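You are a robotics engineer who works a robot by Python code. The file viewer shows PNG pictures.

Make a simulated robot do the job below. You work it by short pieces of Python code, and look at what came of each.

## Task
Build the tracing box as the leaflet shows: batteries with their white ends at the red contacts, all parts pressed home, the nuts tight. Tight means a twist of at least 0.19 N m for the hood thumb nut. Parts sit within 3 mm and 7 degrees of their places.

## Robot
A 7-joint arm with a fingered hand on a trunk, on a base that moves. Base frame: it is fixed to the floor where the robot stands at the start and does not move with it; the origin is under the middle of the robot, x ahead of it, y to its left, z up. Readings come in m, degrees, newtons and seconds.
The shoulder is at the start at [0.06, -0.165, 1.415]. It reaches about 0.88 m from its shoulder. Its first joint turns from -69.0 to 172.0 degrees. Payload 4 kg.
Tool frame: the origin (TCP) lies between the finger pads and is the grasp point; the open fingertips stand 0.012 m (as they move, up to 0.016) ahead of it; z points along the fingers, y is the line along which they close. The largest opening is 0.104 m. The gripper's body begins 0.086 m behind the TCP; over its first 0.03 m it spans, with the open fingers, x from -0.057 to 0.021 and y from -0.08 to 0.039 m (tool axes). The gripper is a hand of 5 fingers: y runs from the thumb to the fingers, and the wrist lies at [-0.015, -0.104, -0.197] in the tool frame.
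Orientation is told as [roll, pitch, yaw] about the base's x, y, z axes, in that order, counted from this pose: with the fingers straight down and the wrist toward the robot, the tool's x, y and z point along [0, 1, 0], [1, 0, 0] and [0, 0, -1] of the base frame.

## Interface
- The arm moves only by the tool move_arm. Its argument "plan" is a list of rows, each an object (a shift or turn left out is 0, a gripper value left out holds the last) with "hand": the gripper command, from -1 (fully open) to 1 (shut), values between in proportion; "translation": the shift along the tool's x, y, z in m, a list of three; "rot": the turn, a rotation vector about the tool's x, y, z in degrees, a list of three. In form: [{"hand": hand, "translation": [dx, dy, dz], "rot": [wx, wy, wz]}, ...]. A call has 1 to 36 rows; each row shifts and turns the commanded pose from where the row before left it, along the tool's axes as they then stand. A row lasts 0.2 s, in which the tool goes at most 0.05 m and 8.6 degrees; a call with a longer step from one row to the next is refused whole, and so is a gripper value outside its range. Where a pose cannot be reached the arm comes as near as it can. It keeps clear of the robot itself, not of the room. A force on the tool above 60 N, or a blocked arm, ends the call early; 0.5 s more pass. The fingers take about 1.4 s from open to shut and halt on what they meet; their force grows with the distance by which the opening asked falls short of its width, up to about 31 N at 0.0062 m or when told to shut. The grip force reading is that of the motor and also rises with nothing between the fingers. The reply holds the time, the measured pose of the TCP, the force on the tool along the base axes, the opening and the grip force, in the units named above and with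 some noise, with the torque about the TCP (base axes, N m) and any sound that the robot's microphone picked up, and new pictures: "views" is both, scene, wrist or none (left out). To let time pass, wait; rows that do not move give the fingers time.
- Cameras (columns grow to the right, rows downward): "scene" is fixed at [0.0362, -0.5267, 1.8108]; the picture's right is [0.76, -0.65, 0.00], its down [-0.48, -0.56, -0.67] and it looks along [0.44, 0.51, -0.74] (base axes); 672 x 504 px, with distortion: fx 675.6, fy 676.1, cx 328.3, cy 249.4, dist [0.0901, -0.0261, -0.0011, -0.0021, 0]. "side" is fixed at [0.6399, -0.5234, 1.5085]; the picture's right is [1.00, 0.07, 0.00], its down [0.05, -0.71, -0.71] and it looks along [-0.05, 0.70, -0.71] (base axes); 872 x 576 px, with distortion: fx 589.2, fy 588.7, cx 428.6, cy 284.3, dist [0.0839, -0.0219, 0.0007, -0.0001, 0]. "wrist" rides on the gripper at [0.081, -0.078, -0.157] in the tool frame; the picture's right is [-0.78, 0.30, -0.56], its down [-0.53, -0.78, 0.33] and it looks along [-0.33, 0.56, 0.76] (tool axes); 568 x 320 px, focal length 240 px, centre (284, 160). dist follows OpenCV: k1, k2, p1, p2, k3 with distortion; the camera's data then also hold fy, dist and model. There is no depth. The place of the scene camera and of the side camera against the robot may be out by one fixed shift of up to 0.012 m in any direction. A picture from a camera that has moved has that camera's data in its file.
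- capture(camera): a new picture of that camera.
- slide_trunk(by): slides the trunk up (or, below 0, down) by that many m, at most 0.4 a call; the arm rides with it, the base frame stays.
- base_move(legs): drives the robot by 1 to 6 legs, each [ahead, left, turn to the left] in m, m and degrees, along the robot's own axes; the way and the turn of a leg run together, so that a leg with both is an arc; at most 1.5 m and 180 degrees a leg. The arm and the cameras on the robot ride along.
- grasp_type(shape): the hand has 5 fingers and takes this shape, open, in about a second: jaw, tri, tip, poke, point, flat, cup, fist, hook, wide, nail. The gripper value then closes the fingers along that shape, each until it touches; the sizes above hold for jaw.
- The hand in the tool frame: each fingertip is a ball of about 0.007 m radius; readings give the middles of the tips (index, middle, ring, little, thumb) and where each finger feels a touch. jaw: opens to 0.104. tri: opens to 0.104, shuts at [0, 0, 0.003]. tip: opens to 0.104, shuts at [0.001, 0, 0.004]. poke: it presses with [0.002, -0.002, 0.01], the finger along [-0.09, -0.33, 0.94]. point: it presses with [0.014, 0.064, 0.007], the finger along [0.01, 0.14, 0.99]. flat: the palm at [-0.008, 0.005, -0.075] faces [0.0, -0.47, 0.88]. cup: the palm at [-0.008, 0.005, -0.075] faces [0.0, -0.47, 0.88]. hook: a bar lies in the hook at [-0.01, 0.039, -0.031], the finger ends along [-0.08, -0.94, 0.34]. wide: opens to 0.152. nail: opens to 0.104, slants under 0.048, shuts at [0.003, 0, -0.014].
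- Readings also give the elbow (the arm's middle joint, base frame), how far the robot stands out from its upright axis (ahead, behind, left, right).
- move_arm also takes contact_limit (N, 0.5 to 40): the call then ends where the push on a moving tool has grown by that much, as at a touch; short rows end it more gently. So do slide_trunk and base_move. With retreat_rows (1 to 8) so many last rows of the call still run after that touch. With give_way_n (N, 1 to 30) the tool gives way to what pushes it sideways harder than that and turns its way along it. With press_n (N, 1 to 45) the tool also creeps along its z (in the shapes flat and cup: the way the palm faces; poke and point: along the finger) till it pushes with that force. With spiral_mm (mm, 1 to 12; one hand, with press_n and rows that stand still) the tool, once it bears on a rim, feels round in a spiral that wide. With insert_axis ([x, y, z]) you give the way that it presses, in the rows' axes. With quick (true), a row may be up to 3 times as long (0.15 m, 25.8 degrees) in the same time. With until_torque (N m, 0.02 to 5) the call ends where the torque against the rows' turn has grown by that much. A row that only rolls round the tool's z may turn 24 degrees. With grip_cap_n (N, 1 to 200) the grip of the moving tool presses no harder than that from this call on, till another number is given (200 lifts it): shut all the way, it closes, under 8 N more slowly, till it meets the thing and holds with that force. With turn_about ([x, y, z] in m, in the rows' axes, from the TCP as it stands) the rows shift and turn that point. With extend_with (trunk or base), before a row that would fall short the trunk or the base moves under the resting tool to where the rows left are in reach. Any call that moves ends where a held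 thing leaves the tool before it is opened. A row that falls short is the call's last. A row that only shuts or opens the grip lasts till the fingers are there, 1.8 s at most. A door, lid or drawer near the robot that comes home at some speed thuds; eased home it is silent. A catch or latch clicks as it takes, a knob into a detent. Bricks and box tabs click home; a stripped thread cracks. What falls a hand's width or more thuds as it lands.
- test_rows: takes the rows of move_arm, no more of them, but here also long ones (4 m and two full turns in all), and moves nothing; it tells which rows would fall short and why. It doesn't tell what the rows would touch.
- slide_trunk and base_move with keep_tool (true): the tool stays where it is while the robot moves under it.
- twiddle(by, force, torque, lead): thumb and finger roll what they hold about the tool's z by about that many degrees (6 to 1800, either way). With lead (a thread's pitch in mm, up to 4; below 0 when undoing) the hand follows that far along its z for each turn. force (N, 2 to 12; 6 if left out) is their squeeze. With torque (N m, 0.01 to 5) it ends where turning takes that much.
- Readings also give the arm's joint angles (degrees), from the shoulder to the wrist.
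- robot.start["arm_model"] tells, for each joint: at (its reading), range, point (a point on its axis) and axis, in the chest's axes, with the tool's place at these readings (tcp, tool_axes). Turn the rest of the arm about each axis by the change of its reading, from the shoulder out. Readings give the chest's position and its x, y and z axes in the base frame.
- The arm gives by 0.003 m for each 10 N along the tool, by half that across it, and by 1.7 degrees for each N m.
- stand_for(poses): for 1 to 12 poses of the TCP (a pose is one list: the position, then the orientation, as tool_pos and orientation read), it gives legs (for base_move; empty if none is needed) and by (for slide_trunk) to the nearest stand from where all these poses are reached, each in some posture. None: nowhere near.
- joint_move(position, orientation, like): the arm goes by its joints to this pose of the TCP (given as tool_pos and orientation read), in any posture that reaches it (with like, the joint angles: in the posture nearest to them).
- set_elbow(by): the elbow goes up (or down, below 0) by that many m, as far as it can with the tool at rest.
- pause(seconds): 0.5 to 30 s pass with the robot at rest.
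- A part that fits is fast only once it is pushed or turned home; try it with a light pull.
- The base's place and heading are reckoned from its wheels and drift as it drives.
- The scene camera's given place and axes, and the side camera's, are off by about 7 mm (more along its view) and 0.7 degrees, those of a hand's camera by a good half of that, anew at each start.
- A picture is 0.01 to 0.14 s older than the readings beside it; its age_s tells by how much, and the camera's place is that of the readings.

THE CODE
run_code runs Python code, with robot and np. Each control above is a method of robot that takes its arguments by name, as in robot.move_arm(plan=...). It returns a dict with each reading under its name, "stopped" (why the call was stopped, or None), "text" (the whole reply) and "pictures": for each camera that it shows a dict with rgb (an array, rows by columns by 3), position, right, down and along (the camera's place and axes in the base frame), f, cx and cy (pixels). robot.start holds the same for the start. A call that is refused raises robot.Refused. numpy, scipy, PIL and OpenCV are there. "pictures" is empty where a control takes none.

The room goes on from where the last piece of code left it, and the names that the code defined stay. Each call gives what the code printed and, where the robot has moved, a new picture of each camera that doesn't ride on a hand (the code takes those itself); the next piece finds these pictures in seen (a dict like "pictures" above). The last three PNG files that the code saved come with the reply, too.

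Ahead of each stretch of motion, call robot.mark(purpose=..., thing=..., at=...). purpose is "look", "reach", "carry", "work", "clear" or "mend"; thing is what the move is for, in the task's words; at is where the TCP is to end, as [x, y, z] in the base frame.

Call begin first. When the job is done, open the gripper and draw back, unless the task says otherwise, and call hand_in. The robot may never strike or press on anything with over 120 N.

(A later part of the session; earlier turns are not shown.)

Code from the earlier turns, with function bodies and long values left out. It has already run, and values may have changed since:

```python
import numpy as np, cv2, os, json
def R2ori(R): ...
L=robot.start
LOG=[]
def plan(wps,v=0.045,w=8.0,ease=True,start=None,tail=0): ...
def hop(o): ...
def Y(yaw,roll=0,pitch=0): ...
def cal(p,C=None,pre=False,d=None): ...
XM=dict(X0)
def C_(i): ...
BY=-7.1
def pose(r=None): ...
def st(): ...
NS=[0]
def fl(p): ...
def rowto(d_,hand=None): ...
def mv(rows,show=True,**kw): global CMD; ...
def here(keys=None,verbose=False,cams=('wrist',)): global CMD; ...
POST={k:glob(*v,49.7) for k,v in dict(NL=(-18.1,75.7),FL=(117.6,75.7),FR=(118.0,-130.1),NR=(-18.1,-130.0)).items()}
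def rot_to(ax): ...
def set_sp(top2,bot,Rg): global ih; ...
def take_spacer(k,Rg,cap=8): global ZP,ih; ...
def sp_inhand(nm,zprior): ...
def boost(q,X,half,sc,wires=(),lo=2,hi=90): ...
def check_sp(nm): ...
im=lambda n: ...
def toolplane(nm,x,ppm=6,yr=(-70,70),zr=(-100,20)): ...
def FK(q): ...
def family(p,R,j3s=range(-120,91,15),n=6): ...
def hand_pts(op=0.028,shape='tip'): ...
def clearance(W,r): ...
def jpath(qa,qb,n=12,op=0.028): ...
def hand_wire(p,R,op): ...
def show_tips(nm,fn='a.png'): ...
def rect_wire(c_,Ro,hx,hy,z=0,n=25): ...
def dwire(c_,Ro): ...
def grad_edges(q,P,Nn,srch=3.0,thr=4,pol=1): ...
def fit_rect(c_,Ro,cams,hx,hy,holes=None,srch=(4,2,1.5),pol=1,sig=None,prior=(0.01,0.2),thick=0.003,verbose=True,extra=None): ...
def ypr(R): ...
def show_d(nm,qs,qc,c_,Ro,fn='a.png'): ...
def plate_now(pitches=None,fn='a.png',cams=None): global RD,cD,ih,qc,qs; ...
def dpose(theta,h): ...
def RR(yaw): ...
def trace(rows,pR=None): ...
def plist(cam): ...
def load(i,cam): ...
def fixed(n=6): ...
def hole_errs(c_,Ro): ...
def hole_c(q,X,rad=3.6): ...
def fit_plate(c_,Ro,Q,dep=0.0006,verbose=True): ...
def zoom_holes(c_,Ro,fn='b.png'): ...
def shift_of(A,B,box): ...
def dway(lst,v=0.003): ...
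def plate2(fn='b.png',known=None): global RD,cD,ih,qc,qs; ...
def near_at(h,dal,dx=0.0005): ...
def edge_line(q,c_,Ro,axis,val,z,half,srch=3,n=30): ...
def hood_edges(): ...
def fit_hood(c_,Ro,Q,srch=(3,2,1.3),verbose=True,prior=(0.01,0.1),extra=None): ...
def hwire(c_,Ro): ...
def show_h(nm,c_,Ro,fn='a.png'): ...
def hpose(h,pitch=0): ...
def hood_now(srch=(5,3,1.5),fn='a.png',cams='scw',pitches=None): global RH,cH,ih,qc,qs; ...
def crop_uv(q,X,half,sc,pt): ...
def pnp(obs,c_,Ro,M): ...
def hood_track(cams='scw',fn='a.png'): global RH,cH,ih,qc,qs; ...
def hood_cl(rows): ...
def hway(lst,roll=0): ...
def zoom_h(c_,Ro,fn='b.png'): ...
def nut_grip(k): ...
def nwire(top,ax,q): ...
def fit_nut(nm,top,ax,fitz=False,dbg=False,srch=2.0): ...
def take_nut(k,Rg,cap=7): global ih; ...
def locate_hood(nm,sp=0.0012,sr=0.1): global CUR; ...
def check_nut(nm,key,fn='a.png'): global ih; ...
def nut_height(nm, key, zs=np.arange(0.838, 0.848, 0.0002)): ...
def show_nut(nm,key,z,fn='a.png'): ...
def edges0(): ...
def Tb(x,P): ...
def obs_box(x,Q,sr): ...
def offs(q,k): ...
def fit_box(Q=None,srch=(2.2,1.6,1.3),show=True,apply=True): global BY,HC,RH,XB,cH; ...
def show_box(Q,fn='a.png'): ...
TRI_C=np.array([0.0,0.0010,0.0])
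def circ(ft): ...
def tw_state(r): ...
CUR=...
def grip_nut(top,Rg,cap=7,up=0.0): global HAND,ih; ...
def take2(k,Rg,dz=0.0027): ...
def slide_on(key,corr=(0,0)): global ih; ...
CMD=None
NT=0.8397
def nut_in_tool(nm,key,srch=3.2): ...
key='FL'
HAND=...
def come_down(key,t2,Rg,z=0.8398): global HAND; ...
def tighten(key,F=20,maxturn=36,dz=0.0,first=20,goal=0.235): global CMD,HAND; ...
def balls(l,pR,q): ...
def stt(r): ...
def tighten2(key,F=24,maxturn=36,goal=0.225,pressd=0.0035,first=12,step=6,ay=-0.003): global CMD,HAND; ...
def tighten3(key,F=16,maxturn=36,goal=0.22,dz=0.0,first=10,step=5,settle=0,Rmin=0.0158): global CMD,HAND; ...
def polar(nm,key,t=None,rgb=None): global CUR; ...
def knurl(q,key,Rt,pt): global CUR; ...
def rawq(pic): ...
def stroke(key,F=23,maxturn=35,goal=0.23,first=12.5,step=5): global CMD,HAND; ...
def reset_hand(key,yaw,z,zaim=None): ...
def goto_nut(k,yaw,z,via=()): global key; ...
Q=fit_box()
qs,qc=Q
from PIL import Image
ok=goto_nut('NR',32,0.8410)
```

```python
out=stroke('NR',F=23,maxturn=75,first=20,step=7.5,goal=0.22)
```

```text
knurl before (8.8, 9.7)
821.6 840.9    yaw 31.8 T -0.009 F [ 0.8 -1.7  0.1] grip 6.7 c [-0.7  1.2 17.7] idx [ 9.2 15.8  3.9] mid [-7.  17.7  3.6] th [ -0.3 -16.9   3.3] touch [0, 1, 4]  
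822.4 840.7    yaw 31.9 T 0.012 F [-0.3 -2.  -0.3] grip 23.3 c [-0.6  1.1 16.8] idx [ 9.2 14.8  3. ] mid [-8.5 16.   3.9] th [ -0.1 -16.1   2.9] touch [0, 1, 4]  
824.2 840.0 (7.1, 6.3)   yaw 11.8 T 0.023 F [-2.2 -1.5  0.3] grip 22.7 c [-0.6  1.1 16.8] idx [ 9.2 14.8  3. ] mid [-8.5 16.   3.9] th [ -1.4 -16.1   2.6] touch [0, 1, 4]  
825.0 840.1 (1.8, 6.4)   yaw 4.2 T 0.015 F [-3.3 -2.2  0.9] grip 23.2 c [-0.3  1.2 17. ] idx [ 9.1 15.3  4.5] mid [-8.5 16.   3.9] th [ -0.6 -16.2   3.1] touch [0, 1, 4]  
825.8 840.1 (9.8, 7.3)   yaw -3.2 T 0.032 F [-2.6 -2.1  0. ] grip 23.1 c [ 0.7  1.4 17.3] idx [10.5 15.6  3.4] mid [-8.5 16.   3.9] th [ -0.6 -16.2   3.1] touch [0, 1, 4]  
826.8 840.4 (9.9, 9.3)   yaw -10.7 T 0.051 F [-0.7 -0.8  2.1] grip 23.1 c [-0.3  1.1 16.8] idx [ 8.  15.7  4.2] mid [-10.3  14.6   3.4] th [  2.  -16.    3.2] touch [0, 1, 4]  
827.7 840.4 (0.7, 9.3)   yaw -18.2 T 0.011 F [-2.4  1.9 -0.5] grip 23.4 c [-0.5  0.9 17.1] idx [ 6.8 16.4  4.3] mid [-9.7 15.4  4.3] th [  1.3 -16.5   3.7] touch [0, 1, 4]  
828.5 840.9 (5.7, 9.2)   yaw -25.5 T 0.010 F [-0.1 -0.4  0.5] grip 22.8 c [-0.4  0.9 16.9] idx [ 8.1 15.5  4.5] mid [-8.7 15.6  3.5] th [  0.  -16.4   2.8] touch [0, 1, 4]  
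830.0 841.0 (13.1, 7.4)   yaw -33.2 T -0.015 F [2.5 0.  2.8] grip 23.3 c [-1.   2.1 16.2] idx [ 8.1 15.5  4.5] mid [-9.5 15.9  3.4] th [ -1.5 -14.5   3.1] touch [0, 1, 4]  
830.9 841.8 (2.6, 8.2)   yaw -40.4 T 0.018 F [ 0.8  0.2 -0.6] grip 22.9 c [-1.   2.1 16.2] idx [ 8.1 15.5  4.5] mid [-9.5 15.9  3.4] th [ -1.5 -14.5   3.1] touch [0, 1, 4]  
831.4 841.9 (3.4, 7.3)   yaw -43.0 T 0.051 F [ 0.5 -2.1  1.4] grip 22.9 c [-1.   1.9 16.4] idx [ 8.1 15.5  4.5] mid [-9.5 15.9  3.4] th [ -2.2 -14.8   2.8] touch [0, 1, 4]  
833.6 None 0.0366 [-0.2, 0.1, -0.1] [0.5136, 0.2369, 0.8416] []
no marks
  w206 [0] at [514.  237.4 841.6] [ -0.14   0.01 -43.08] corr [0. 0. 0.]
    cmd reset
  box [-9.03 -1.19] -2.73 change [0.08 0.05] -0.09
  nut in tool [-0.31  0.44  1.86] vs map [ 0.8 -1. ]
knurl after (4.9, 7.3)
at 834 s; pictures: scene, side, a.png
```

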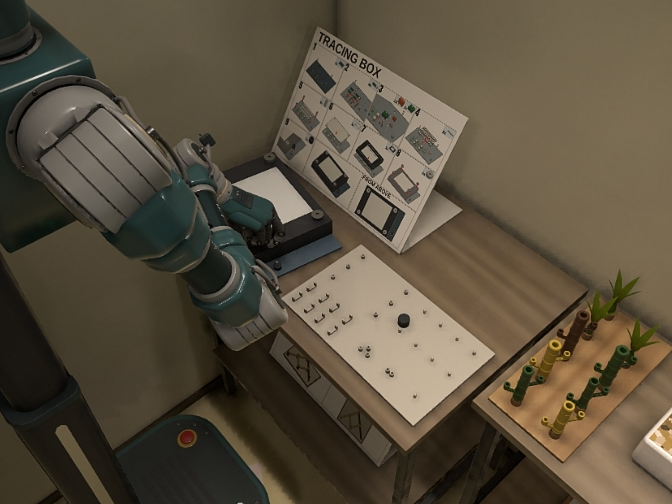

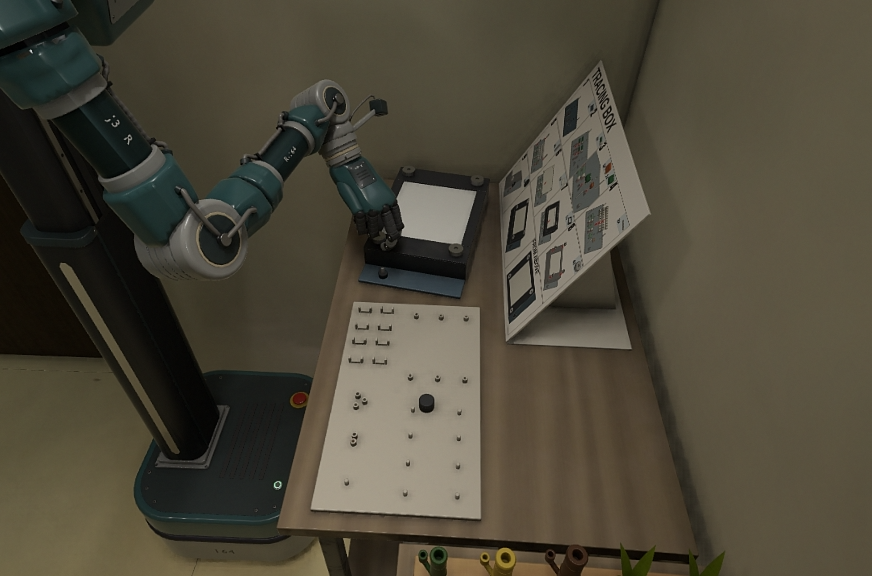

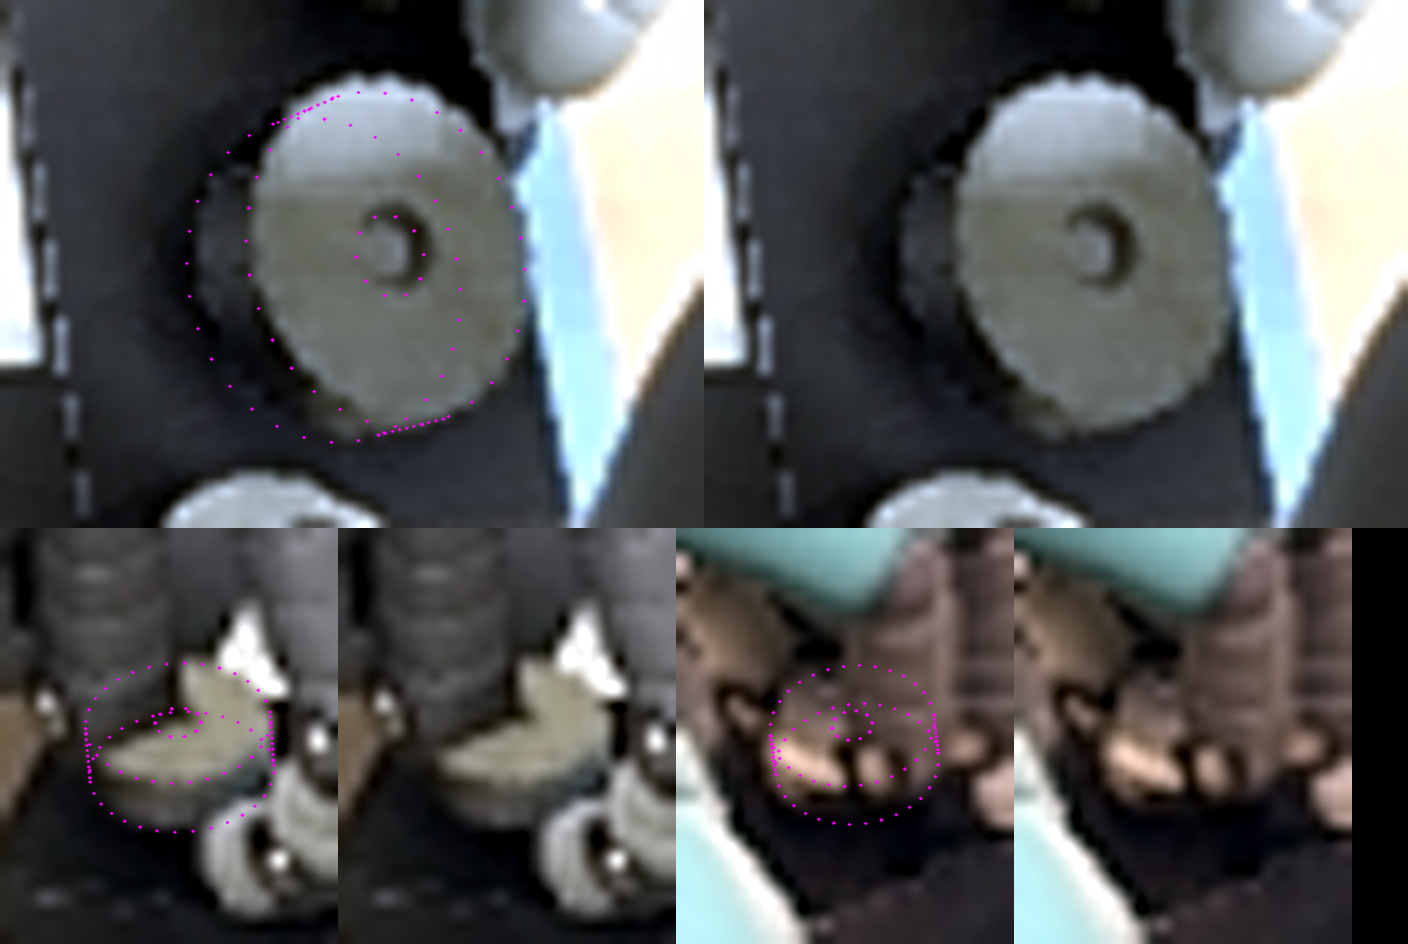

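```python
def reset_hand(key,yaw,z,zaim=None,w=8):
    t2,d=nut_in_tool(f'w{NS[0]}',key);Rg=Y(yaw);pg=np.r_[(t2-Rg@TRI_C)[:2],z if zaim is None else zaim]
    rows=plan([(pg,Rg,None,0.005)],start=CUR,w=w,tail=2)
    t_=robot.test_rows(plan=rows)['text']
    if not t_.startswith('every row'): print(t_);return False
    robot.mark(purpose='reach',thing='hood thumb nut',at=fl(pg))
    mv(rows,show=False)
    for i in range(2):
        nm,p,R=here();t2,d=nut_in_tool(nm,key);e=np.r_[(R@(d-TRI_C))[:2],z-p[2]]
        if abs(e[2])<0.0007 and abs(d[0])<0.0013 and abs(d[1]-0.001)<0.002: return True
        if i==0: mv([rowto(e*0.85),{'hand':HAND}],show=False)
    return abs(e[2])<0.001 and abs(d[0])<0.0017
def stroke(key,F=23,maxturn=35,goal=0.23,first=12.5,step=5):
    global HAND,CMD
    robot.mark(purpose='work',thing='hood thumb nut',at=fl(CUR[0]))
    k0=knurl(C_(f'w{NS[0]}'),key,CUR[1],CUR[0]);out=[];n0=len(LOG);pics={}
    out.append(mv([{'hand':1.0}],show=False,grip_cap_n=7));HAND=1.0
    out.append(mv([{'hand':1.0}]*3,show=False,grip_cap_n=F));s=stt(out[-1])
    done=0;Ts=[0]
    while s['ok'] and s['c'][2]>(0.0158 if done==0 else 0.0150) and done<maxturn-1 and np.linalg.norm(s['F'][:2])<6 and abs(s['lead'])<0.006 and not(np.mean(Ts[-2:])>=goal or Ts[-1]>=goal+0.03):
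        Tm=max(Ts[-1],np.mean(Ts[-2:]))
        a=first if done==0 else min(20 if Tm<0.09 else 12.5 if Tm<0.15 else step,maxturn-done);n=max(1,int(round(a/(4 if Tm<0.09 and done else 2.5))));done+=a
        ay=0.003+(0.005 if s['F'][0]>2.5 and s['lead']<0.002 else 0)-(0.005 if s['F'][0]<-1.5 or s['lead']>0.003 else 0)*(0.5 if a>10 else 1)
        out.append(mv([{'hand':1.0,'rot':[0,0,a/n]}]*n,show=False,turn_about=[0.0,ay,0.0],views='wrist'));s=stt(out[-1]);Ts.append(s['T'])
    HAND=hop(0.038);r2=mv([{'hand':HAND}],show=False);CMD=None
    print('knurl before',k0)
    for r in out:
        kk=''
        if 'wrist' in r.get('pictures',{}):
            try: p_,R_=pose(r);kk=knurl(cal(rawq(r['pictures']['wrist']),None,False,None),key,R_,p_)
            except Exception as e: kk=repr(e)
        print(r['time_s'],round(r['tool_pos'][2]*1000,1),kk,end='');tw_state(r)
    print(r2['time_s'],r2['stopped'],r2['opening'],r2['wrist_force'],r2['tool_pos'],[l.get('heard') for l in LOG[n0:] if 'heard' in l])
    nm,p,R=here();fit_box(show=False);t,d=nut_in_tool(nm,key);print('knurl after',knurl(C_(nm),key,R,p));show_nut(nm,key,NT);return out
ok=reset_hand('NR',58,0.8410)
print(ok,L['tool_pos'],L['wrist_force'],L.get('touch'),L["joints allow a turn about the tool's z of"])
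show_nut(f'w{NS[0]}',key,NT)
```

```text
nut in tool [-0.31  0.44  1.86] vs map [ 0.8 -1. ]
no marks
  w207 [0] at [512.2 237.3 841.1] [-0.17 -0.05 57.67] corr [0. 0. 0.]
    act-cmd [-1.3  1.2  0.1] [-0.05 -0.17 -0.33]
  nut in tool [0.15 0.83 1.38] vs map [-0.7  0.2]
True [0.5122, 0.2367, 0.8399] [-0.7, -0.7, 0.4] None [130.0, -40.0]
at 837 s; pictures: scene, side, a.png
```

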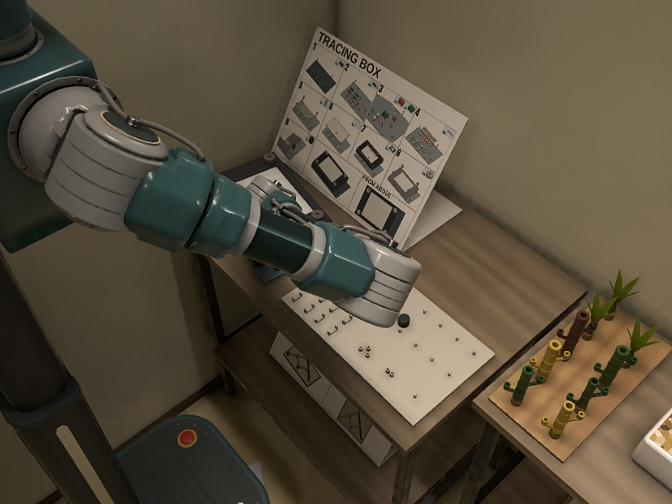

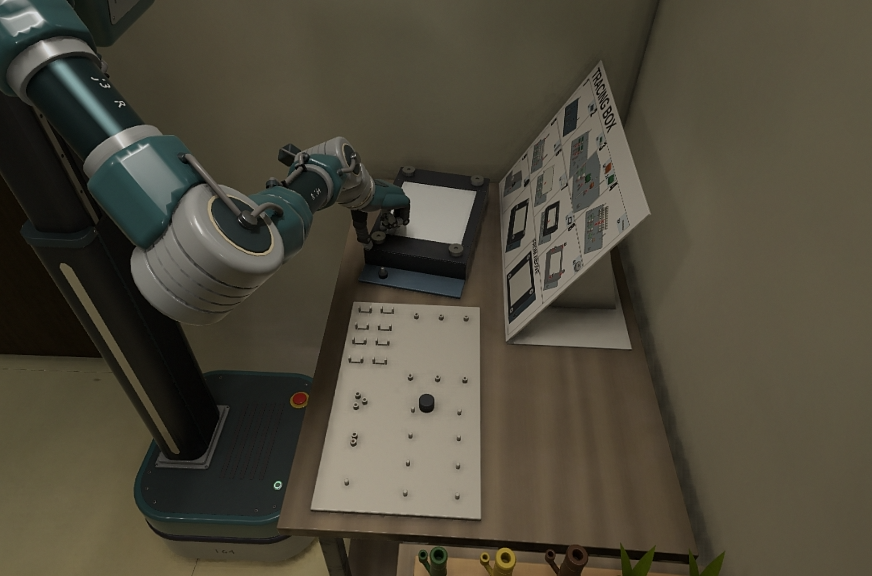

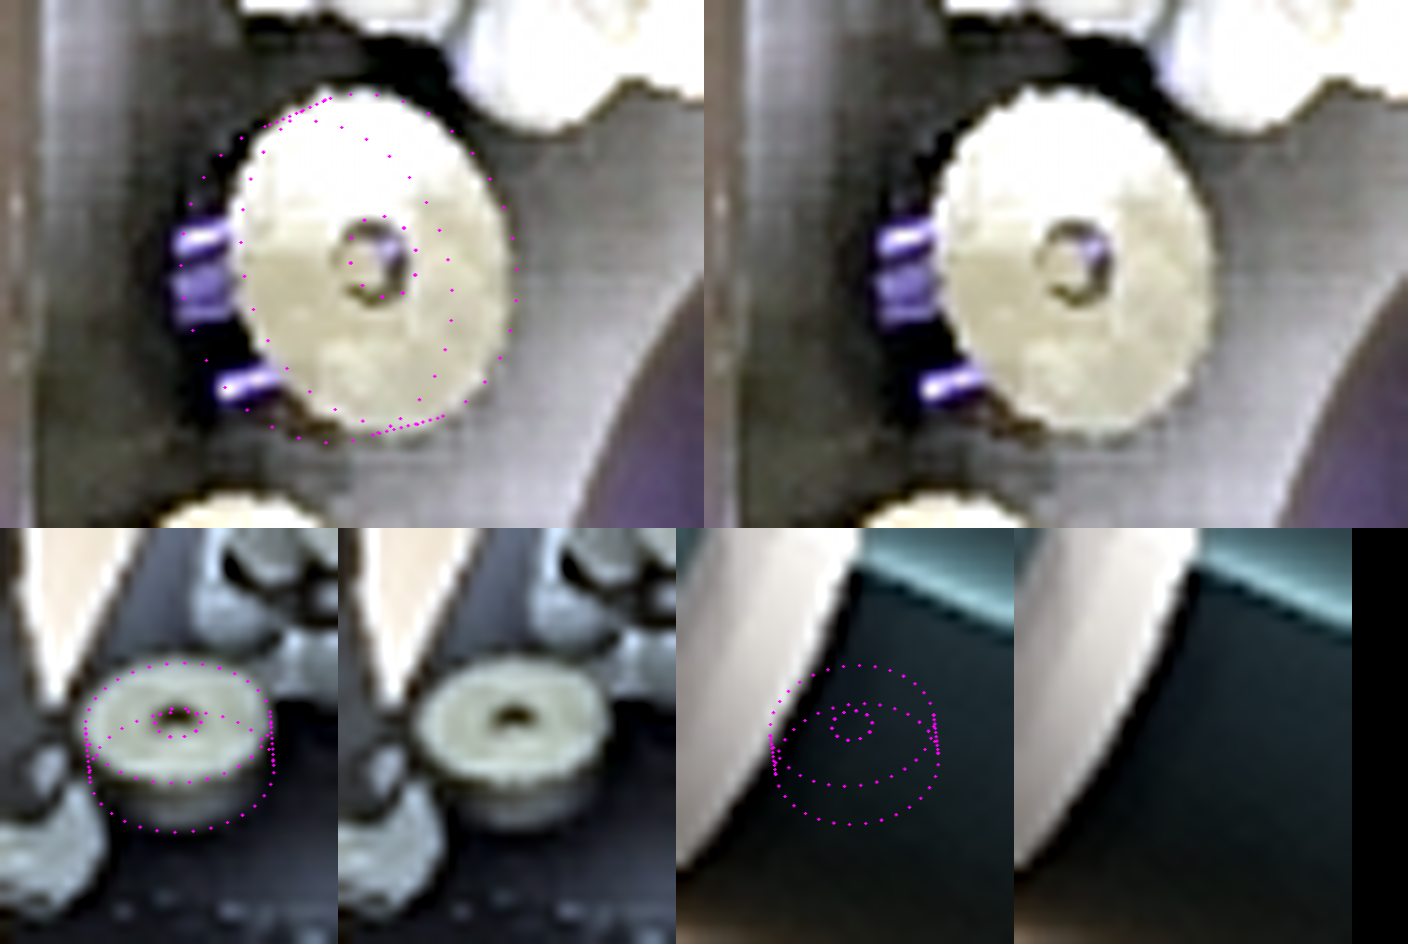

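```python
out=stroke('NR',F=23,maxturn=118,first=20,step=5,goal=0.22)
```

```text
knurl before (4.0, 8.0)
838.4 839.6    yaw 57.5 T -0.000 F [ 0.9  0.5 -0. ] grip 5.2 c [-0.2  0.2 17.8] idx [ 8.4 15.7  3.7] mid [-9.7 15.2  3.5] th [ -0.6 -18.    3. ] touch [0, 1, 4]  
839.3 839.4    yaw 57.5 T 0.030 F [ 0.4 -1.9 -0.3] grip 16.0 c [-0.1  0.8 16.8] idx [ 9.  14.8  3.8] mid [-9.1 14.9  4.1] th [  0.  -16.4   2.9] touch [0, 1, 4]  
841.4 841.5 (5.6, 7.1)   yaw 37.8 T 0.012 F [-1.3 -0.9  0. ] grip 16.2 c [-1.2  0.3 16.6] idx [ 9.  13.4  3.1] mid [-9.1 14.9  4.1] th [ -0.3 -16.6   2.8] touch [0, 1, 4]  
842.8 840.9 (8.7, 11.1)   yaw 18.0 T 0.041 F [-2.3  1.6 -0.1] grip 22.9 c [-0.7  1.1 16.7] idx [ 9.1 14.5  3.9] mid [-8.7 15.7  4.5] th [ -1.2 -16.    2.8] touch [0, 1, 4]  
844.1 841.0 (13.6, 14.2)   yaw -2.2 T 0.062 F [-2.   1.2  0.2] grip 23.0 c [-0.7  1.3 16.4] idx [ 9.1 14.5  3.9] mid [-8.7 15.7  4.5] th [ -0.5 -15.5   3.2] touch [0, 1, 4]  
845.3 840.7 (5.1, 8.4)   yaw -22.0 T 0.091 F [ 2.   3.7 -0.9] grip 23.0 c [-1.8  1.4 15.9] idx [ 7.8 14.1  4.3] mid [-8.7 15.7  4.5] th [ -0.5 -14.9   3.1] touch [0, 1, 4]  
846.6 841.9 (13.5, 9.1)   yaw -34.3 T 0.134 F [-0.   3.3 -1.4] grip 22.9 c [-1.8  1.4 15.9] idx [ 7.8 14.1  4.3] mid [-8.7 15.7  4.5] th [ -0.2 -14.9   2.1] touch [0, 1, 4]  
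847.9 842.1 (9.4, 9.1)   yaw -46.8 T 0.161 F [-0.8  3.1 -0.3] grip 22.9 c [-3.2  1.8 16.5] idx [ 7.8 14.1  4.3] mid [-7.6 17.7  3.8] th [ -0.2 -14.9   2.1] touch [0, 1, 4]  
848.6 842.2 (13.9, 6.5)   yaw -51.6 T 0.172 F [ 0.8  5.  -0.1] grip 22.6 c [-3.2  1.8 16.5] idx [ 7.8 14.1  4.3] mid [-7.6 17.7  3.8] th [ -0.2 -14.9   2.1] touch [0, 1, 4]  
849.3 842.3 (4.3, 8.1)   yaw -57.0 T 0.203 F [1.7 4.5 0.1] grip 23.1 c [-3.3  1.6 16.7] idx [ 7.8 14.1  4.3] mid [-7.6 17.7  3.8] th [ -0.4 -15.3   3.5] touch [0, 1, 4]  
849.9 842.3 (7.9, 4.4)   yaw -60.0 T 0.161 F [1.4 3.7 0.7] grip 22.7 c [-2.   1.2 16.2] idx [ 7.8 14.1  4.3] mid [-8.4 16.1  3.5] th [ -0.4 -15.3   3.5] touch [0, 1, 4]  
851.4 None 0.0393 [-0.2, -1.1, 0.4] [0.5115, 0.2402, 0.8418] []
no marks
  w208 [0] at [511.9 240.1 842.1] [  0.06  -0.1  -60.3 ] corr [0. 0. 0.]
    cmd reset
  box [-9.14 -1.18] -2.71 change [-0.1   0.01] 0.02
  nut in tool [-0.31  3.67  2.37] vs map [ 0.3 -1.1]
knurl after (7.2, 9.2)
at 851 s; pictures: scene, side, a.png
```

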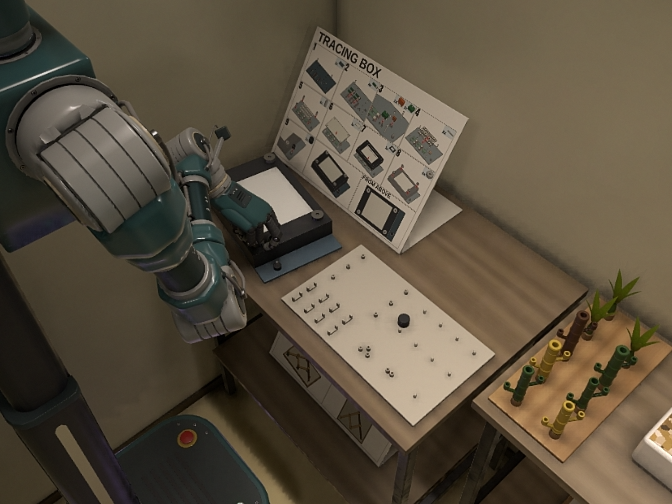

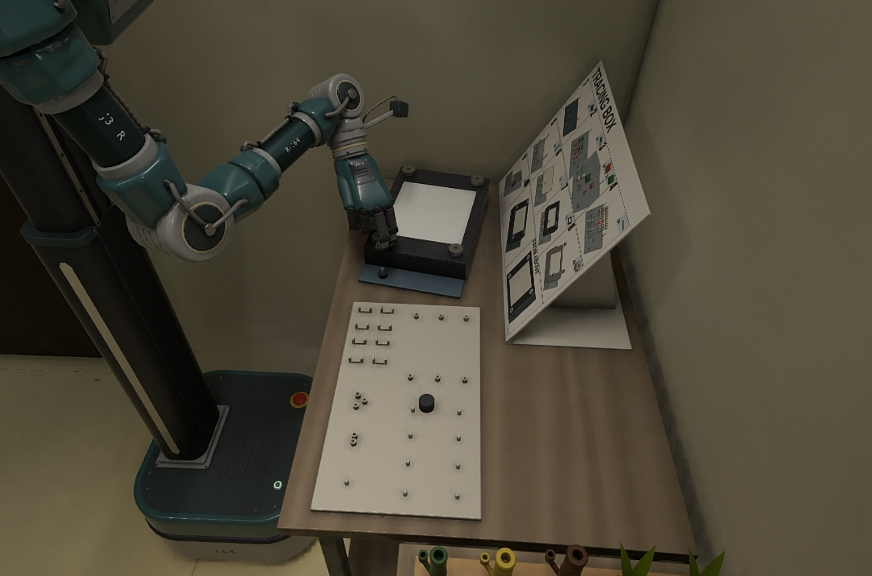

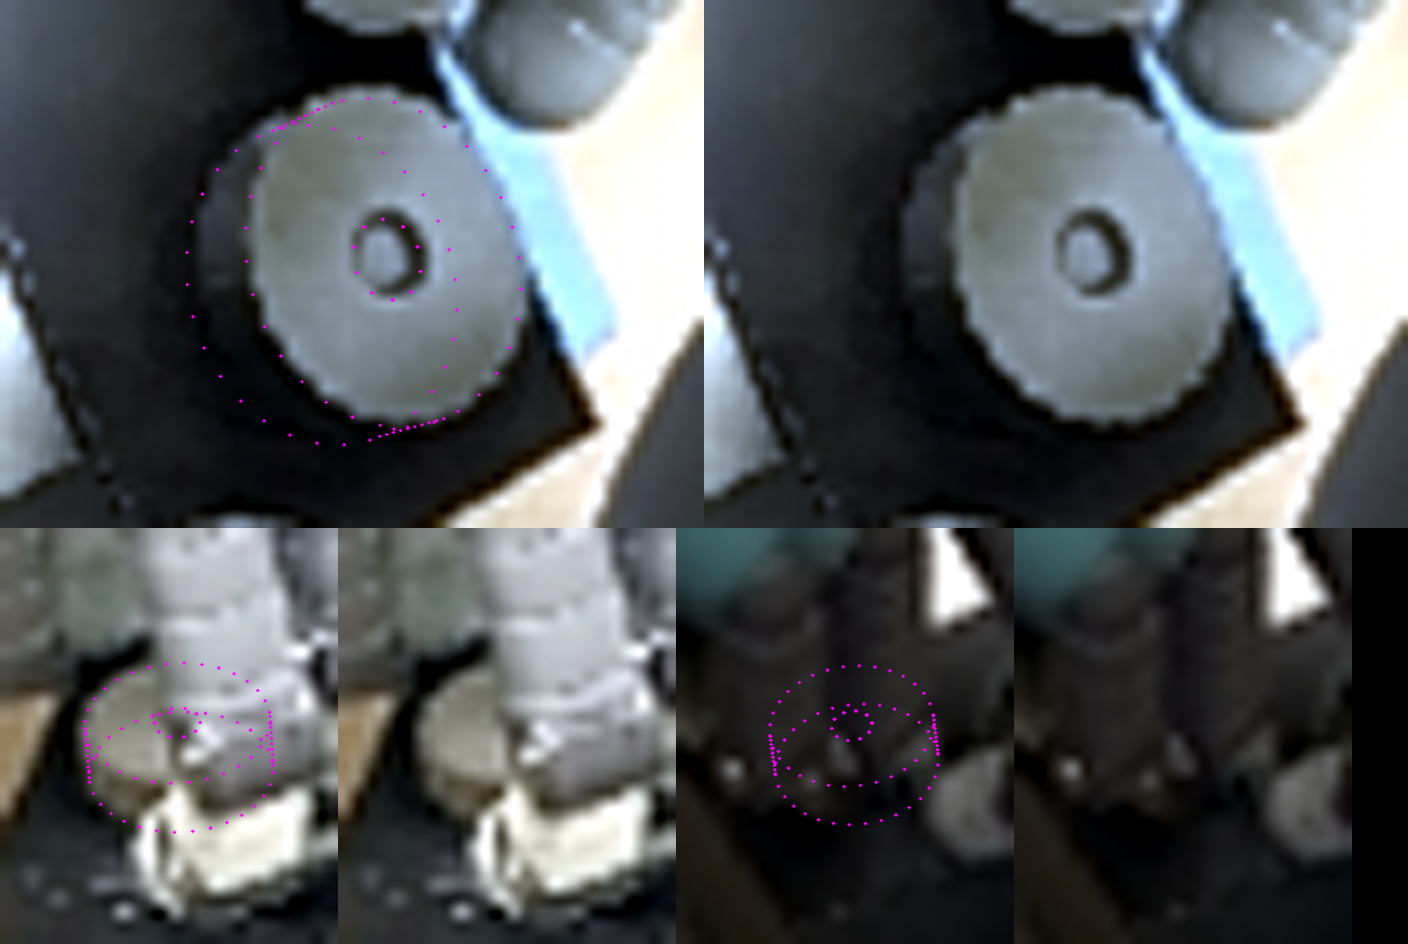

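```python
ok=reset_hand('NR',0,0.8410)
print(ok,L['tool_pos'],L['wrist_force'],L.get('touch'),L["joints allow a turn about the tool's z of"])
if ok: out=stroke('NR',F=23,maxturn=52,first=20,step=5,goal=0.23)
```

```text
nut in tool [-0.31  3.67  2.37] vs map [ 0.3 -1.1]
no marks
  w209 [0] at [513.1 236.8 841.6] [-0.04  0.25  0.39] corr [0. 0. 0.]
    act-cmd [0.6 0.1 0.6] [-0.04  0.25  0.39]
  nut in tool [-0.01  0.89  1.86] vs map [ 0.8 -1. ]
True [0.5128, 0.2369, 0.8417] [0.2, 0.8, -0.2] None [70.0, -90.0]
knurl before (7.4, 10.7)
855.4 841.6    yaw 0.3 T 0.010 F [ 0.1  0.4 -0.2] grip 5.6 c [ 0.7 -0.4 17.5] idx [ 8.9 15.1  4.6] mid [-7.7 15.   2.6] th [  0.2 -18.3   3.1] touch [0, 1, 4]  
856.2 841.2    yaw 0.3 T 0.002 F [-0.5  1.1  0.5] grip 16.1 c [ 1.6  0.7 16.8] idx [ 9.2 15.7  4.6] mid [-9.  13.8  4.1] th [ -0.1 -16.4   3.1] touch [0, 1, 4]  
858.1 839.9 (7.9, 7.0)   yaw -19.6 T 0.121 F [-0.9  0.1 -1.1] grip 23.3 c [ 0.   0.6 16.3] idx [11.  12.7  4.4] mid [-10.5  13.1   4. ] th [ -3.2 -15.8   1.6] touch [0, 1, 4]  
859.6 839.9 (6.0, 5.9)   yaw -31.8 T 0.269 F [-0.2  1.8 -1.5] grip 22.4 c [-0.6 -0.  16.4] idx [ 9.4 13.   4. ] mid [-10.5  13.1   4. ] th [  0.  -16.8   1.8] touch [0, 1, 4]  
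861.1 None 0.0389 [0.3, 0.0, 0.5] [0.5115, 0.2383, 0.8405] []
no marks
  w210 [0] at [511.8 238.  840.3] [ -0.1    0.1  -32.34] corr [0. 0. 0.]
    cmd reset
  box [-9.25 -1.13] -2.79 change [-0.12  0.04] -0.08
  nut in tool [0.58 0.75 0.62] vs map [-0.2  0.1]
knurl after (4.6, 17.7)
at 861 s; pictures: scene, side, a.png
```

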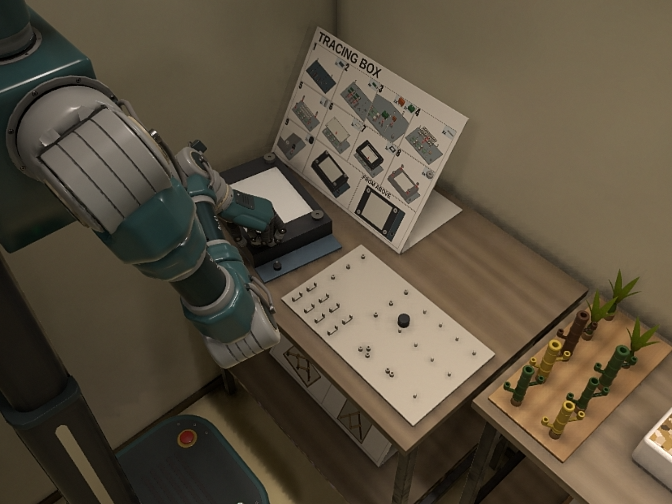

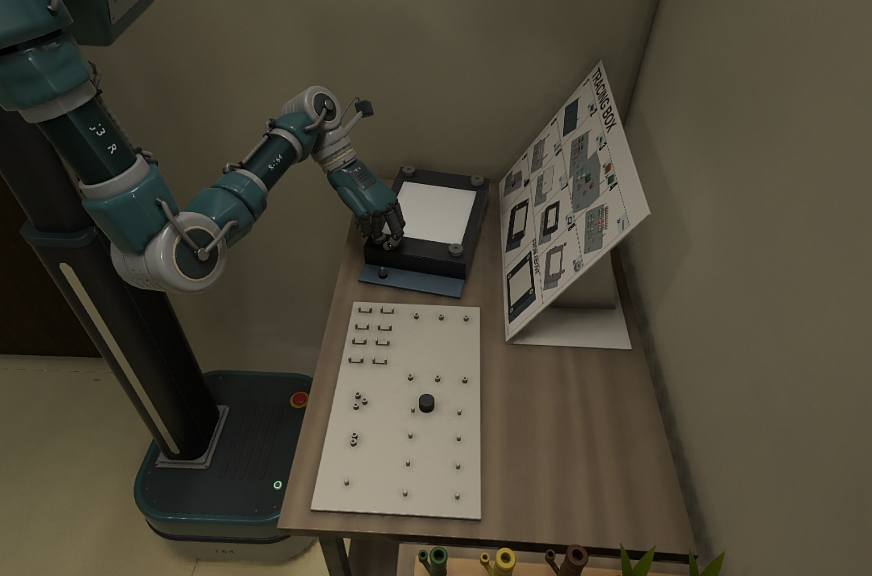

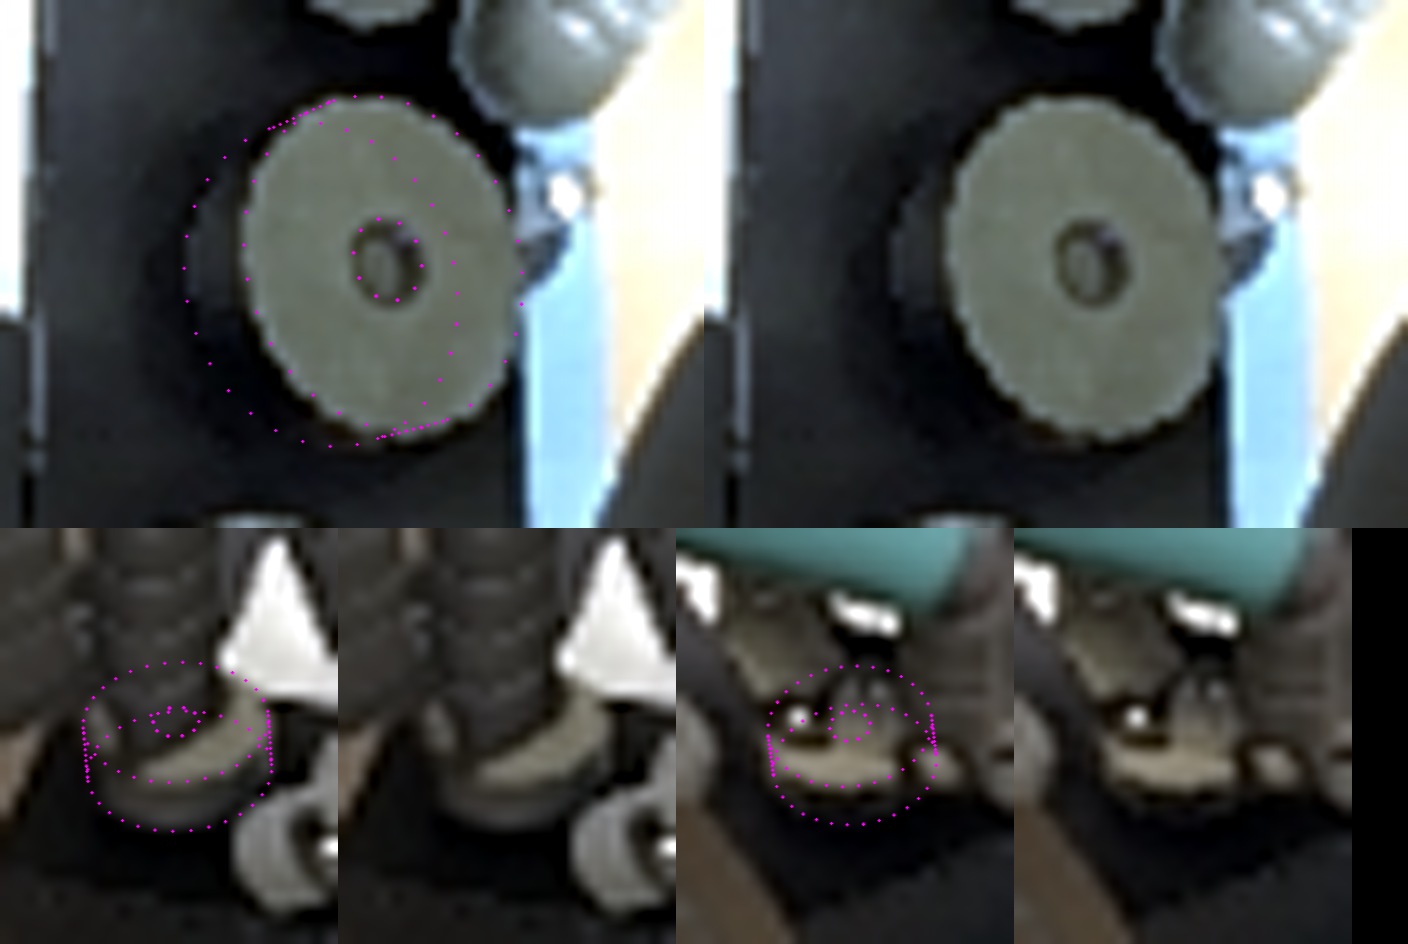

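```python
r=robot.capture(camera='wrist');print({k:v for k,v in r.items() if k not in('pictures',)})
print(L.keys())
# zero-load torque readings about tool z so far
zs=[]
for l in LOG[-140:]:
    if 'torque' in l and not any(l.get('touch') or []) :
        zs.append(l['torque'][2])
print(len(zs),np.mean(zs),np.std(zs))
print([ (k) for k in LOG[-1].keys()])
```

```text
{'stopped': None, 'text': 'taken', 'taken': ''}
dict_keys(['stopped', 'text', 'time_s', 'tool_pos', 'orientation', 'wrist_force', 'mean force', 'torque', 'opening', 'gripper_force', 'shape', 'fingertips', 'joint angles', 'elbow', "joints allow a turn about the tool's z of", 'trunk travel left (down, up)', 'robot x, y, heading', 'stands out', 'chest position', 'chest axes', 'pictures'])
47 -0.0025531914893617024 0.018273115364752245
['stopped', 'text', 'time_s', 'tool_pos', 'orientation', 'wrist_force', 'mean force', 'torque', 'opening', 'gripper_force', 'shape', 'fingertips', 'joint angles', 'elbow', "joints allow a turn about the tool's z of", 'trunk travel left (down, up)', 'robot x, y, heading', 'stands out', 'chest position', 'chest axes']
at 861 s; pictures: none, as the robot has not moved
```

```python
std={'stopped', 'text', 'time_s', 'tool_pos', 'orientation', 'wrist_force', 'mean force', 'torque', 'opening', 'gripper_force', 'shape', 'fingertips', 'joint angles', 'elbow', "joints allow a turn about the tool's z of", 'trunk travel left (down, up)', 'robot x, y, heading', 'stands out', 'chest position', 'chest axes','touch'}
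for i,l in enumerate(LOG):
    if l.get('time_s',0)>540:
        ex={k:v for k,v in l.items() if k not in std}
        if any('roll' in k or 'twid' in k or 'turn' in k for k in ex) or 'rolled' in l['text']:
            print(i,l['time_s'],l['tool_pos'],l['orientation'][2],l['stopped'],ex)
```

```text
204 550.5 [0.5006, 0.255, 0.8414] 59.4 the twist at the wrist rose to the torque asked for {'fingers rolled': 1125.0, 'strokes': 27}
211 646.7 [0.6773, 0.4171, 0.8407] 7.3 None {'fingers rolled': 1250.0, 'strokes': 29}
220 692.5 [0.5469, 0.4429, 0.8435] 48.1 None {'fingers rolled': 506.0, 'strokes': 12}
222 719.8 [0.547, 0.4429, 0.8416] 48.1 None {'fingers rolled': 511.0, 'strokes': 12}
223 729.0 [0.5469, 0.4429, 0.8415] 48.1 it turns too hard, or the strokes slip, at about 0.14 N m {'fingers rolled': 97.0, 'strokes': 3}
at 861 s; pictures: none, as the robot has not moved
```

```python
for i in range(180,232):
    l=LOG[i];ex={k:v for k,v in l.items() if k not in std}
    print(i,l.get('time_s'),l.get('tool_pos'),l.get('orientation',[0,0,0])[2],l.get('torque'),l.get('gripper_force'),l['stopped'],ex)
```

```text
180 430.5 [0.6522, 0.2195, 0.8413] -20.0 [-0.03, 0.01, 0.0] 16.3 None {}
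181 432.2 [0.6517, 0.2217, 0.8415] -35.8 [-0.07, -0.06, 0.11] 21.8 None {}
182 433.1 [0.6543, 0.2219, 0.8415] -41.8 [-0.01, -0.01, 0.19] 14.5 None {}
183 433.8 [0.6553, 0.2224, 0.839] -47.4 [-0.07, -0.01, 0.14] 14.2 None {}
184 434.3 [0.6553, 0.2224, 0.8391] -47.5 [-0.01, -0.01, 0.15] 14.1 None {}
185 434.9 [0.6553, 0.2226, 0.8391] -47.6 [-0.09, 0.02, 0.1] 13.9 None {}
186 437.2 [0.6557, 0.2222, 0.8417] -47.6 [-0.01, 0.0, -0.03] 0.1 None {}
187 438.7 [0.6511, 0.2185, 0.842] -12.2 [-0.01, -0.03, -0.03] 0.0 None {}
188 440.5 [0.6508, 0.2199, 0.8397] -12.2 [0.02, -0.02, 0.11] 30.2 None {}
189 442.6 [0.6533, 0.2235, 0.8397] -35.7 [-0.05, -0.03, 0.26] 30.9 None {}
190 443.3 [0.6511, 0.2187, 0.8395] -36.3 [0.03, -0.11, 0.05] 31.0 None {}
191 443.8 [0.6508, 0.2188, 0.8394] -36.3 [-0.05, -0.01, 0.12] 31.6 None {}
192 444.3 [0.6522, 0.2194, 0.8404] -36.1 [0.05, -0.06, 0.24] 31.1 None {}
193 444.8 [0.6556, 0.2138, 0.8343] -36.7 [0.02, -0.04, 0.0] 30.7 None {}
194 445.8 [0.6553, 0.2114, 0.8376] -36.8 [0.04, -0.05, 0.04] 19.1 stopped in row 1: the held thing left the tool; the commanded pose is now the measured one {'stopped in row 1': 'the held thing left the tool; the commanded pose is now the measured one'}
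195 446.9 [0.6579, 0.2088, 0.8707] -36.9 [-0.01, -0.03, -0.02] 0.2 None {}
196 447.8 [0.658, 0.209, 0.8706] -36.8 [0.03, -0.02, -0.01] 0.0 None {}
197 466.6 [0.5783, -0.0747, 0.8183] -50.2 [0.02, 0.02, -0.01] 0.1 None {}
198 468.4 [0.5803, -0.0763, 0.7992] -50.2 [-0.01, 0.01, 0.01] 0.0 stopped in row 5: the force on the tool changed by as much as was asked; the commanded pose now lies on the row's line, as far along as the tool got {'stopped in row 5': "the force on the tool changed by as much as was asked; the commanded pose now lies on the row's line, as far along as the tool got"}
199 470.1 [0.5803, -0.0762, 0.7992] -50.2 [0.02, 0.0, 0.03] 6.8 None {}
200 473.3 [0.5088, 0.245, 0.8623] -20.1 [0.0, 0.0, -0.01] 7.0 None {}
201 474.1 [0.5117, 0.2424, 0.8534] -20.2 [0.0, 0.0, -0.02] 7.1 None {}
202 475.8 [0.511, 0.245, 0.8486] -20.0 [0.01, 0.0, -0.02] 7.2 stopped in row 6: the force on the tool changed by as much as was asked; the commanded pose now lies on the row's line, as far along as the tool got {'stopped in row 6': "the force on the tool changed by as much as was asked; the commanded pose now lies on the row's line, as far along as the tool got"}
203 477.1 [0.5116, 0.2433, 0.8447] -20.1 [-0.03, -0.02, -0.02] 7.2 None {}
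204 550.5 [0.5006, 0.255, 0.8414] 59.4 [-0.01, 0.01, 0.0] 0.0 the twist at the wrist rose to the torque asked for {'fingers rolled': 1125.0, 'strokes': 27}
205 553.8 [0.5846, -0.1264, 0.8162] -11.7 [-0.01, -0.04, 0.0] 0.1 None {}
206 555.0 [0.5842, -0.1278, 0.7995] -12.2 [-0.01, 0.03, -0.02] 0.1 None {}
207 556.7 [0.5841, -0.1277, 0.7995] -12.2 [0.03, 0.01, 0.02] 3.5 None {}
208 561.7 [0.6819, 0.4185, 0.8658] 47.9 [-0.02, -0.01, 0.0] 3.4 None {}
209 563.0 [0.6818, 0.4182, 0.8541] 47.4 [0.0, -0.02, 0.02] 3.2 None {}
210 564.5 [0.6823, 0.4173, 0.8432] 47.4 [-0.01, 0.0, -0.04] 2.9 None {}
211 646.7 [0.6773, 0.4171, 0.8407] 7.3 [0.0, 0.03, -0.04] 0.0 None {'fingers rolled': 1250.0, 'strokes': 29}
212 651.9 [0.5118, -0.2006, 0.8168] -15.0 [0.0, 0.03, -0.01] 0.1 None {}
213 653.4 [0.5118, -0.2022, 0.8012] -14.9 [0.0, -0.01, 0.02] 0.1 None {}
214 655.1 [0.5118, -0.2025, 0.8014] -14.9 [0.0, -0.01, 0.03] 6.9 None {}
215 660.4 [0.5462, 0.4432, 0.8661] 48.0 [-0.02, -0.02, 0.02] 7.7 None {}
216 661.4 [0.5499, 0.4409, 0.8563] 48.0 [0.0, -0.02, -0.01] 7.1 None {}
217 663.6 [0.5493, 0.4416, 0.8468] 48.1 [0.01, 0.01, 0.01] 7.1 stopped in row 7: the force on the tool changed by as much as was asked; the commanded pose now lies on the row's line, as far along as the tool got {'stopped in row 7': "the force on the tool changed by as much as was asked; the commanded pose now lies on the row's line, as far along as the tool got"}
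218 665.3 [0.549, 0.442, 0.8415] 48.1 [0.01, -0.03, 0.0] 0.0 None {}
219 665.8 [0.5466, 0.4433, 0.8409] 48.1 [0.01, 0.01, 0.0] 0.1 None {}
220 692.5 [0.5469, 0.4429, 0.8435] 48.1 [0.0, -0.02, 0.01] 0.0 None {'fingers rolled': 506.0, 'strokes': 12}
221 693.0 [0.547, 0.4431, 0.8419] 48.1 [0.03, 0.02, -0.02] 0.0 None {}
222 719.8 [0.547, 0.4429, 0.8416] 48.1 [-0.01, -0.03, 0.01] 0.0 None {'fingers rolled': 511.0, 'strokes': 12}
223 729.0 [0.5469, 0.4429, 0.8415] 48.1 [-0.02, 0.02, 0.0] 0.0 it turns too hard, or the strokes slip, at about 0.14 N m {'fingers rolled': 97.0, 'strokes': 3}
224 731.0 [0.6722, 0.4077, 0.862] 53.8 [-0.04, 0.01, 0.03] 0.1 None {}
225 731.9 [0.6719, 0.4075, 0.8617] 53.8 [-0.02, 0.02, 0.01] 0.0 None {}
226 740.2 [0.6805, 0.4206, 0.8408] 54.0 [0.02, -0.04, 0.0] 0.1 None {}
227 741.7 [0.6805, 0.4204, 0.8402] 54.0 [-0.16, 0.03, 0.0] 20.2 None {}
228 743.9 [0.6797, 0.4259, 0.841] 34.4 [0.06, 0.02, 0.08] 19.9 None {}
229 745.6 [0.6794, 0.4239, 0.8421] 34.4 [0.02, -0.02, -0.02] 0.1 None {}
230 746.9 [0.6852, 0.4096, 0.8381] 53.8 [0.01, -0.02, 0.0] 2.2 None {}
231 747.4 [0.6863, 0.4114, 0.8399] 53.8 [0.02, -0.02, 0.0] 0.0 None {}
at 861 s; pictures: none, as the robot has not moved
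```

```python
ok=reset_hand('NR',-3,0.8418)
print(ok,L['tool_pos'],L['wrist_force'],L.get('touch'))
def stroke2(key,F=23,steps=(20,5,5,5),goal=0.235):
    global HAND,CMD
    robot.mark(purpose='work',thing='hood thumb nut',at=fl(CUR[0]))
    k0=knurl(C_(f'w{NS[0]}'),key,CUR[1],CUR[0]);out=[];n0=len(LOG)
    out.append(mv([{'hand':1.0}],show=False,grip_cap_n=7));HAND=1.0
    out.append(mv([{'hand':1.0}]*3,show=False,grip_cap_n=F));s=stt(out[-1])
    Ts=[0]
    for j,a in enumerate(steps):
        if not(s['ok'] and s['c'][2]>(0.0158 if j==0 else 0.0150) and np.linalg.norm(s['F'][:2])<6 and abs(s['lead'])<0.006) or np.mean(Ts[-2:])>=goal or Ts[-1]>=goal+0.035: break
        n=max(1,int(round(a/2.5)))
        ay=0.003+(0.005 if s['F'][0]>2.5 and s['lead']<0.002 else 0)-(0.005 if s['F'][0]<-1.5 or s['lead']>0.003 else 0)*(0.5 if a>10 else 1)
        out.append(mv([{'hand':1.0,'rot':[0,0,a/n]}]*n,show=False,turn_about=[0.0,ay,0.0],views='wrist'));s=stt(out[-1]);Ts.append(s['T'])
    HAND=hop(0.038);r2=mv([{'hand':HAND}],show=False);CMD=None
    print('knurl before',k0)
    for r in out:
        kk=''
        if 'wrist' in r.get('pictures',{}):
            try: p_,R_=pose(r);kk=knurl(cal(rawq(r['pictures']['wrist']),None,False,None),key,R_,p_)
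            except Exception as e: kk=repr(e)
        print(r['time_s'],round(r['tool_pos'][2]*1000,1),kk,end='');tw_state(r)
    print(r2['time_s'],r2['stopped'],r2['opening'],r2['wrist_force'],r2['tool_pos'],[l.get('heard') for l in LOG[n0:] if 'heard' in l])
    nm,p,R=here();fit_box(show=False);t,d=nut_in_tool(nm,key);print('knurl after',knurl(C_(nm),key,R,p));show_nut(nm,key,NT);return out
if ok: out=stroke2('NR',F=23,steps=(22.5,5,4,3),goal=0.235)
```

```text
nut in tool [0.58 0.75 0.62] vs map [-0.2  0.1]
no marks
  w211 [0] at [512.3 238.  843.5] [ 0.01  0.08 -3.04] corr [0. 0. 0.]
    act-cmd [ 0.5 -0.2  1.7] [ 0.01  0.08 -0.04]
  nut in tool [-0.74  0.52  3.85] vs map [-0.2 -0.8]
no marks
  w212 [0] at [511.6 237.3 842. ] [ 0.07  0.09 -3.09] corr [0. 0. 0.]
    act-cmd [ 0.3 -0.3  1.7] [ 0.07  0.09 -0.09]
  nut in tool [0.38 0.63 2.28] vs map [-0.7 -0.4]
True [0.5112, 0.2365, 0.8424] [-1.5, 0.3, 0.1] None
knurl before (5.0, 15.3)
864.8 842.4    yaw -3.2 T 0.027 F [-0.5  2.3  0.2] grip 6.9 c [-1.2 -0.2 17.4] idx [ 9.  13.9  4.4] mid [-8.8 15.4  4.8] th [  0.6 -17.9   2.3] touch [0, 1, 4]  
865.7 842.4    yaw -3.2 T 0.002 F [-0.4  2.7 -0.6] grip 23.6 c [ 0.6  0.6 16.7] idx [ 9.6 14.6  4.3] mid [-7.7 15.   4. ] th [  0.7 -16.5   2.2] touch [0, 1, 4]  
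867.8 841.9 (4.7, 10.4)   yaw -25.1 T 0.187 F [ 2.3  2.1 -1.8] grip 22.9 c [-2.3 -0.6 16.6] idx [ 9.5 11.   3. ] mid [-8.8 14.6  3.3] th [ -2.3 -17.6   2.1] touch [0, 1, 4]  
868.5 841.4 (6.8, 6.8)   yaw -29.9 T 0.237 F [ 3.   3.1 -0.7] grip 22.7 c [-3.3  0.9 16.3] idx [ 9.5 11.   3. ] mid [-8.6 16.3  4.5] th [ -2.7 -15.7   2. ] touch [0, 1, 4]  
869.1 841.3 (11.8, 4.6)   yaw -34.1 T 0.275 F [ 0.8  1.6 -0.4] grip 22.9 c [-3.1  0.  16.7] idx [ 9.5 11.   3. ] mid [-7.9 16.   4.1] th [ -1.4 -17.    1.8] touch [0, 1, 4]  
870.8 None 0.0395 [-1.3, -0.5, 0.4] [0.5132, 0.2398, 0.8411] []
no marks
  w213 [0] at [513.9 239.8 840.8] [  0.07  -0.1  -34.62] corr [0. 0. 0.]
    cmd reset
  box [-9.23 -1.13] -2.82 change [0.02 0.  ] -0.03
  nut in tool [-1.92  0.41  1.08] vs map [ 0.2 -0.1]
knurl after (9.4, 13.4)
at 871 s; pictures: scene, side, a.png
```

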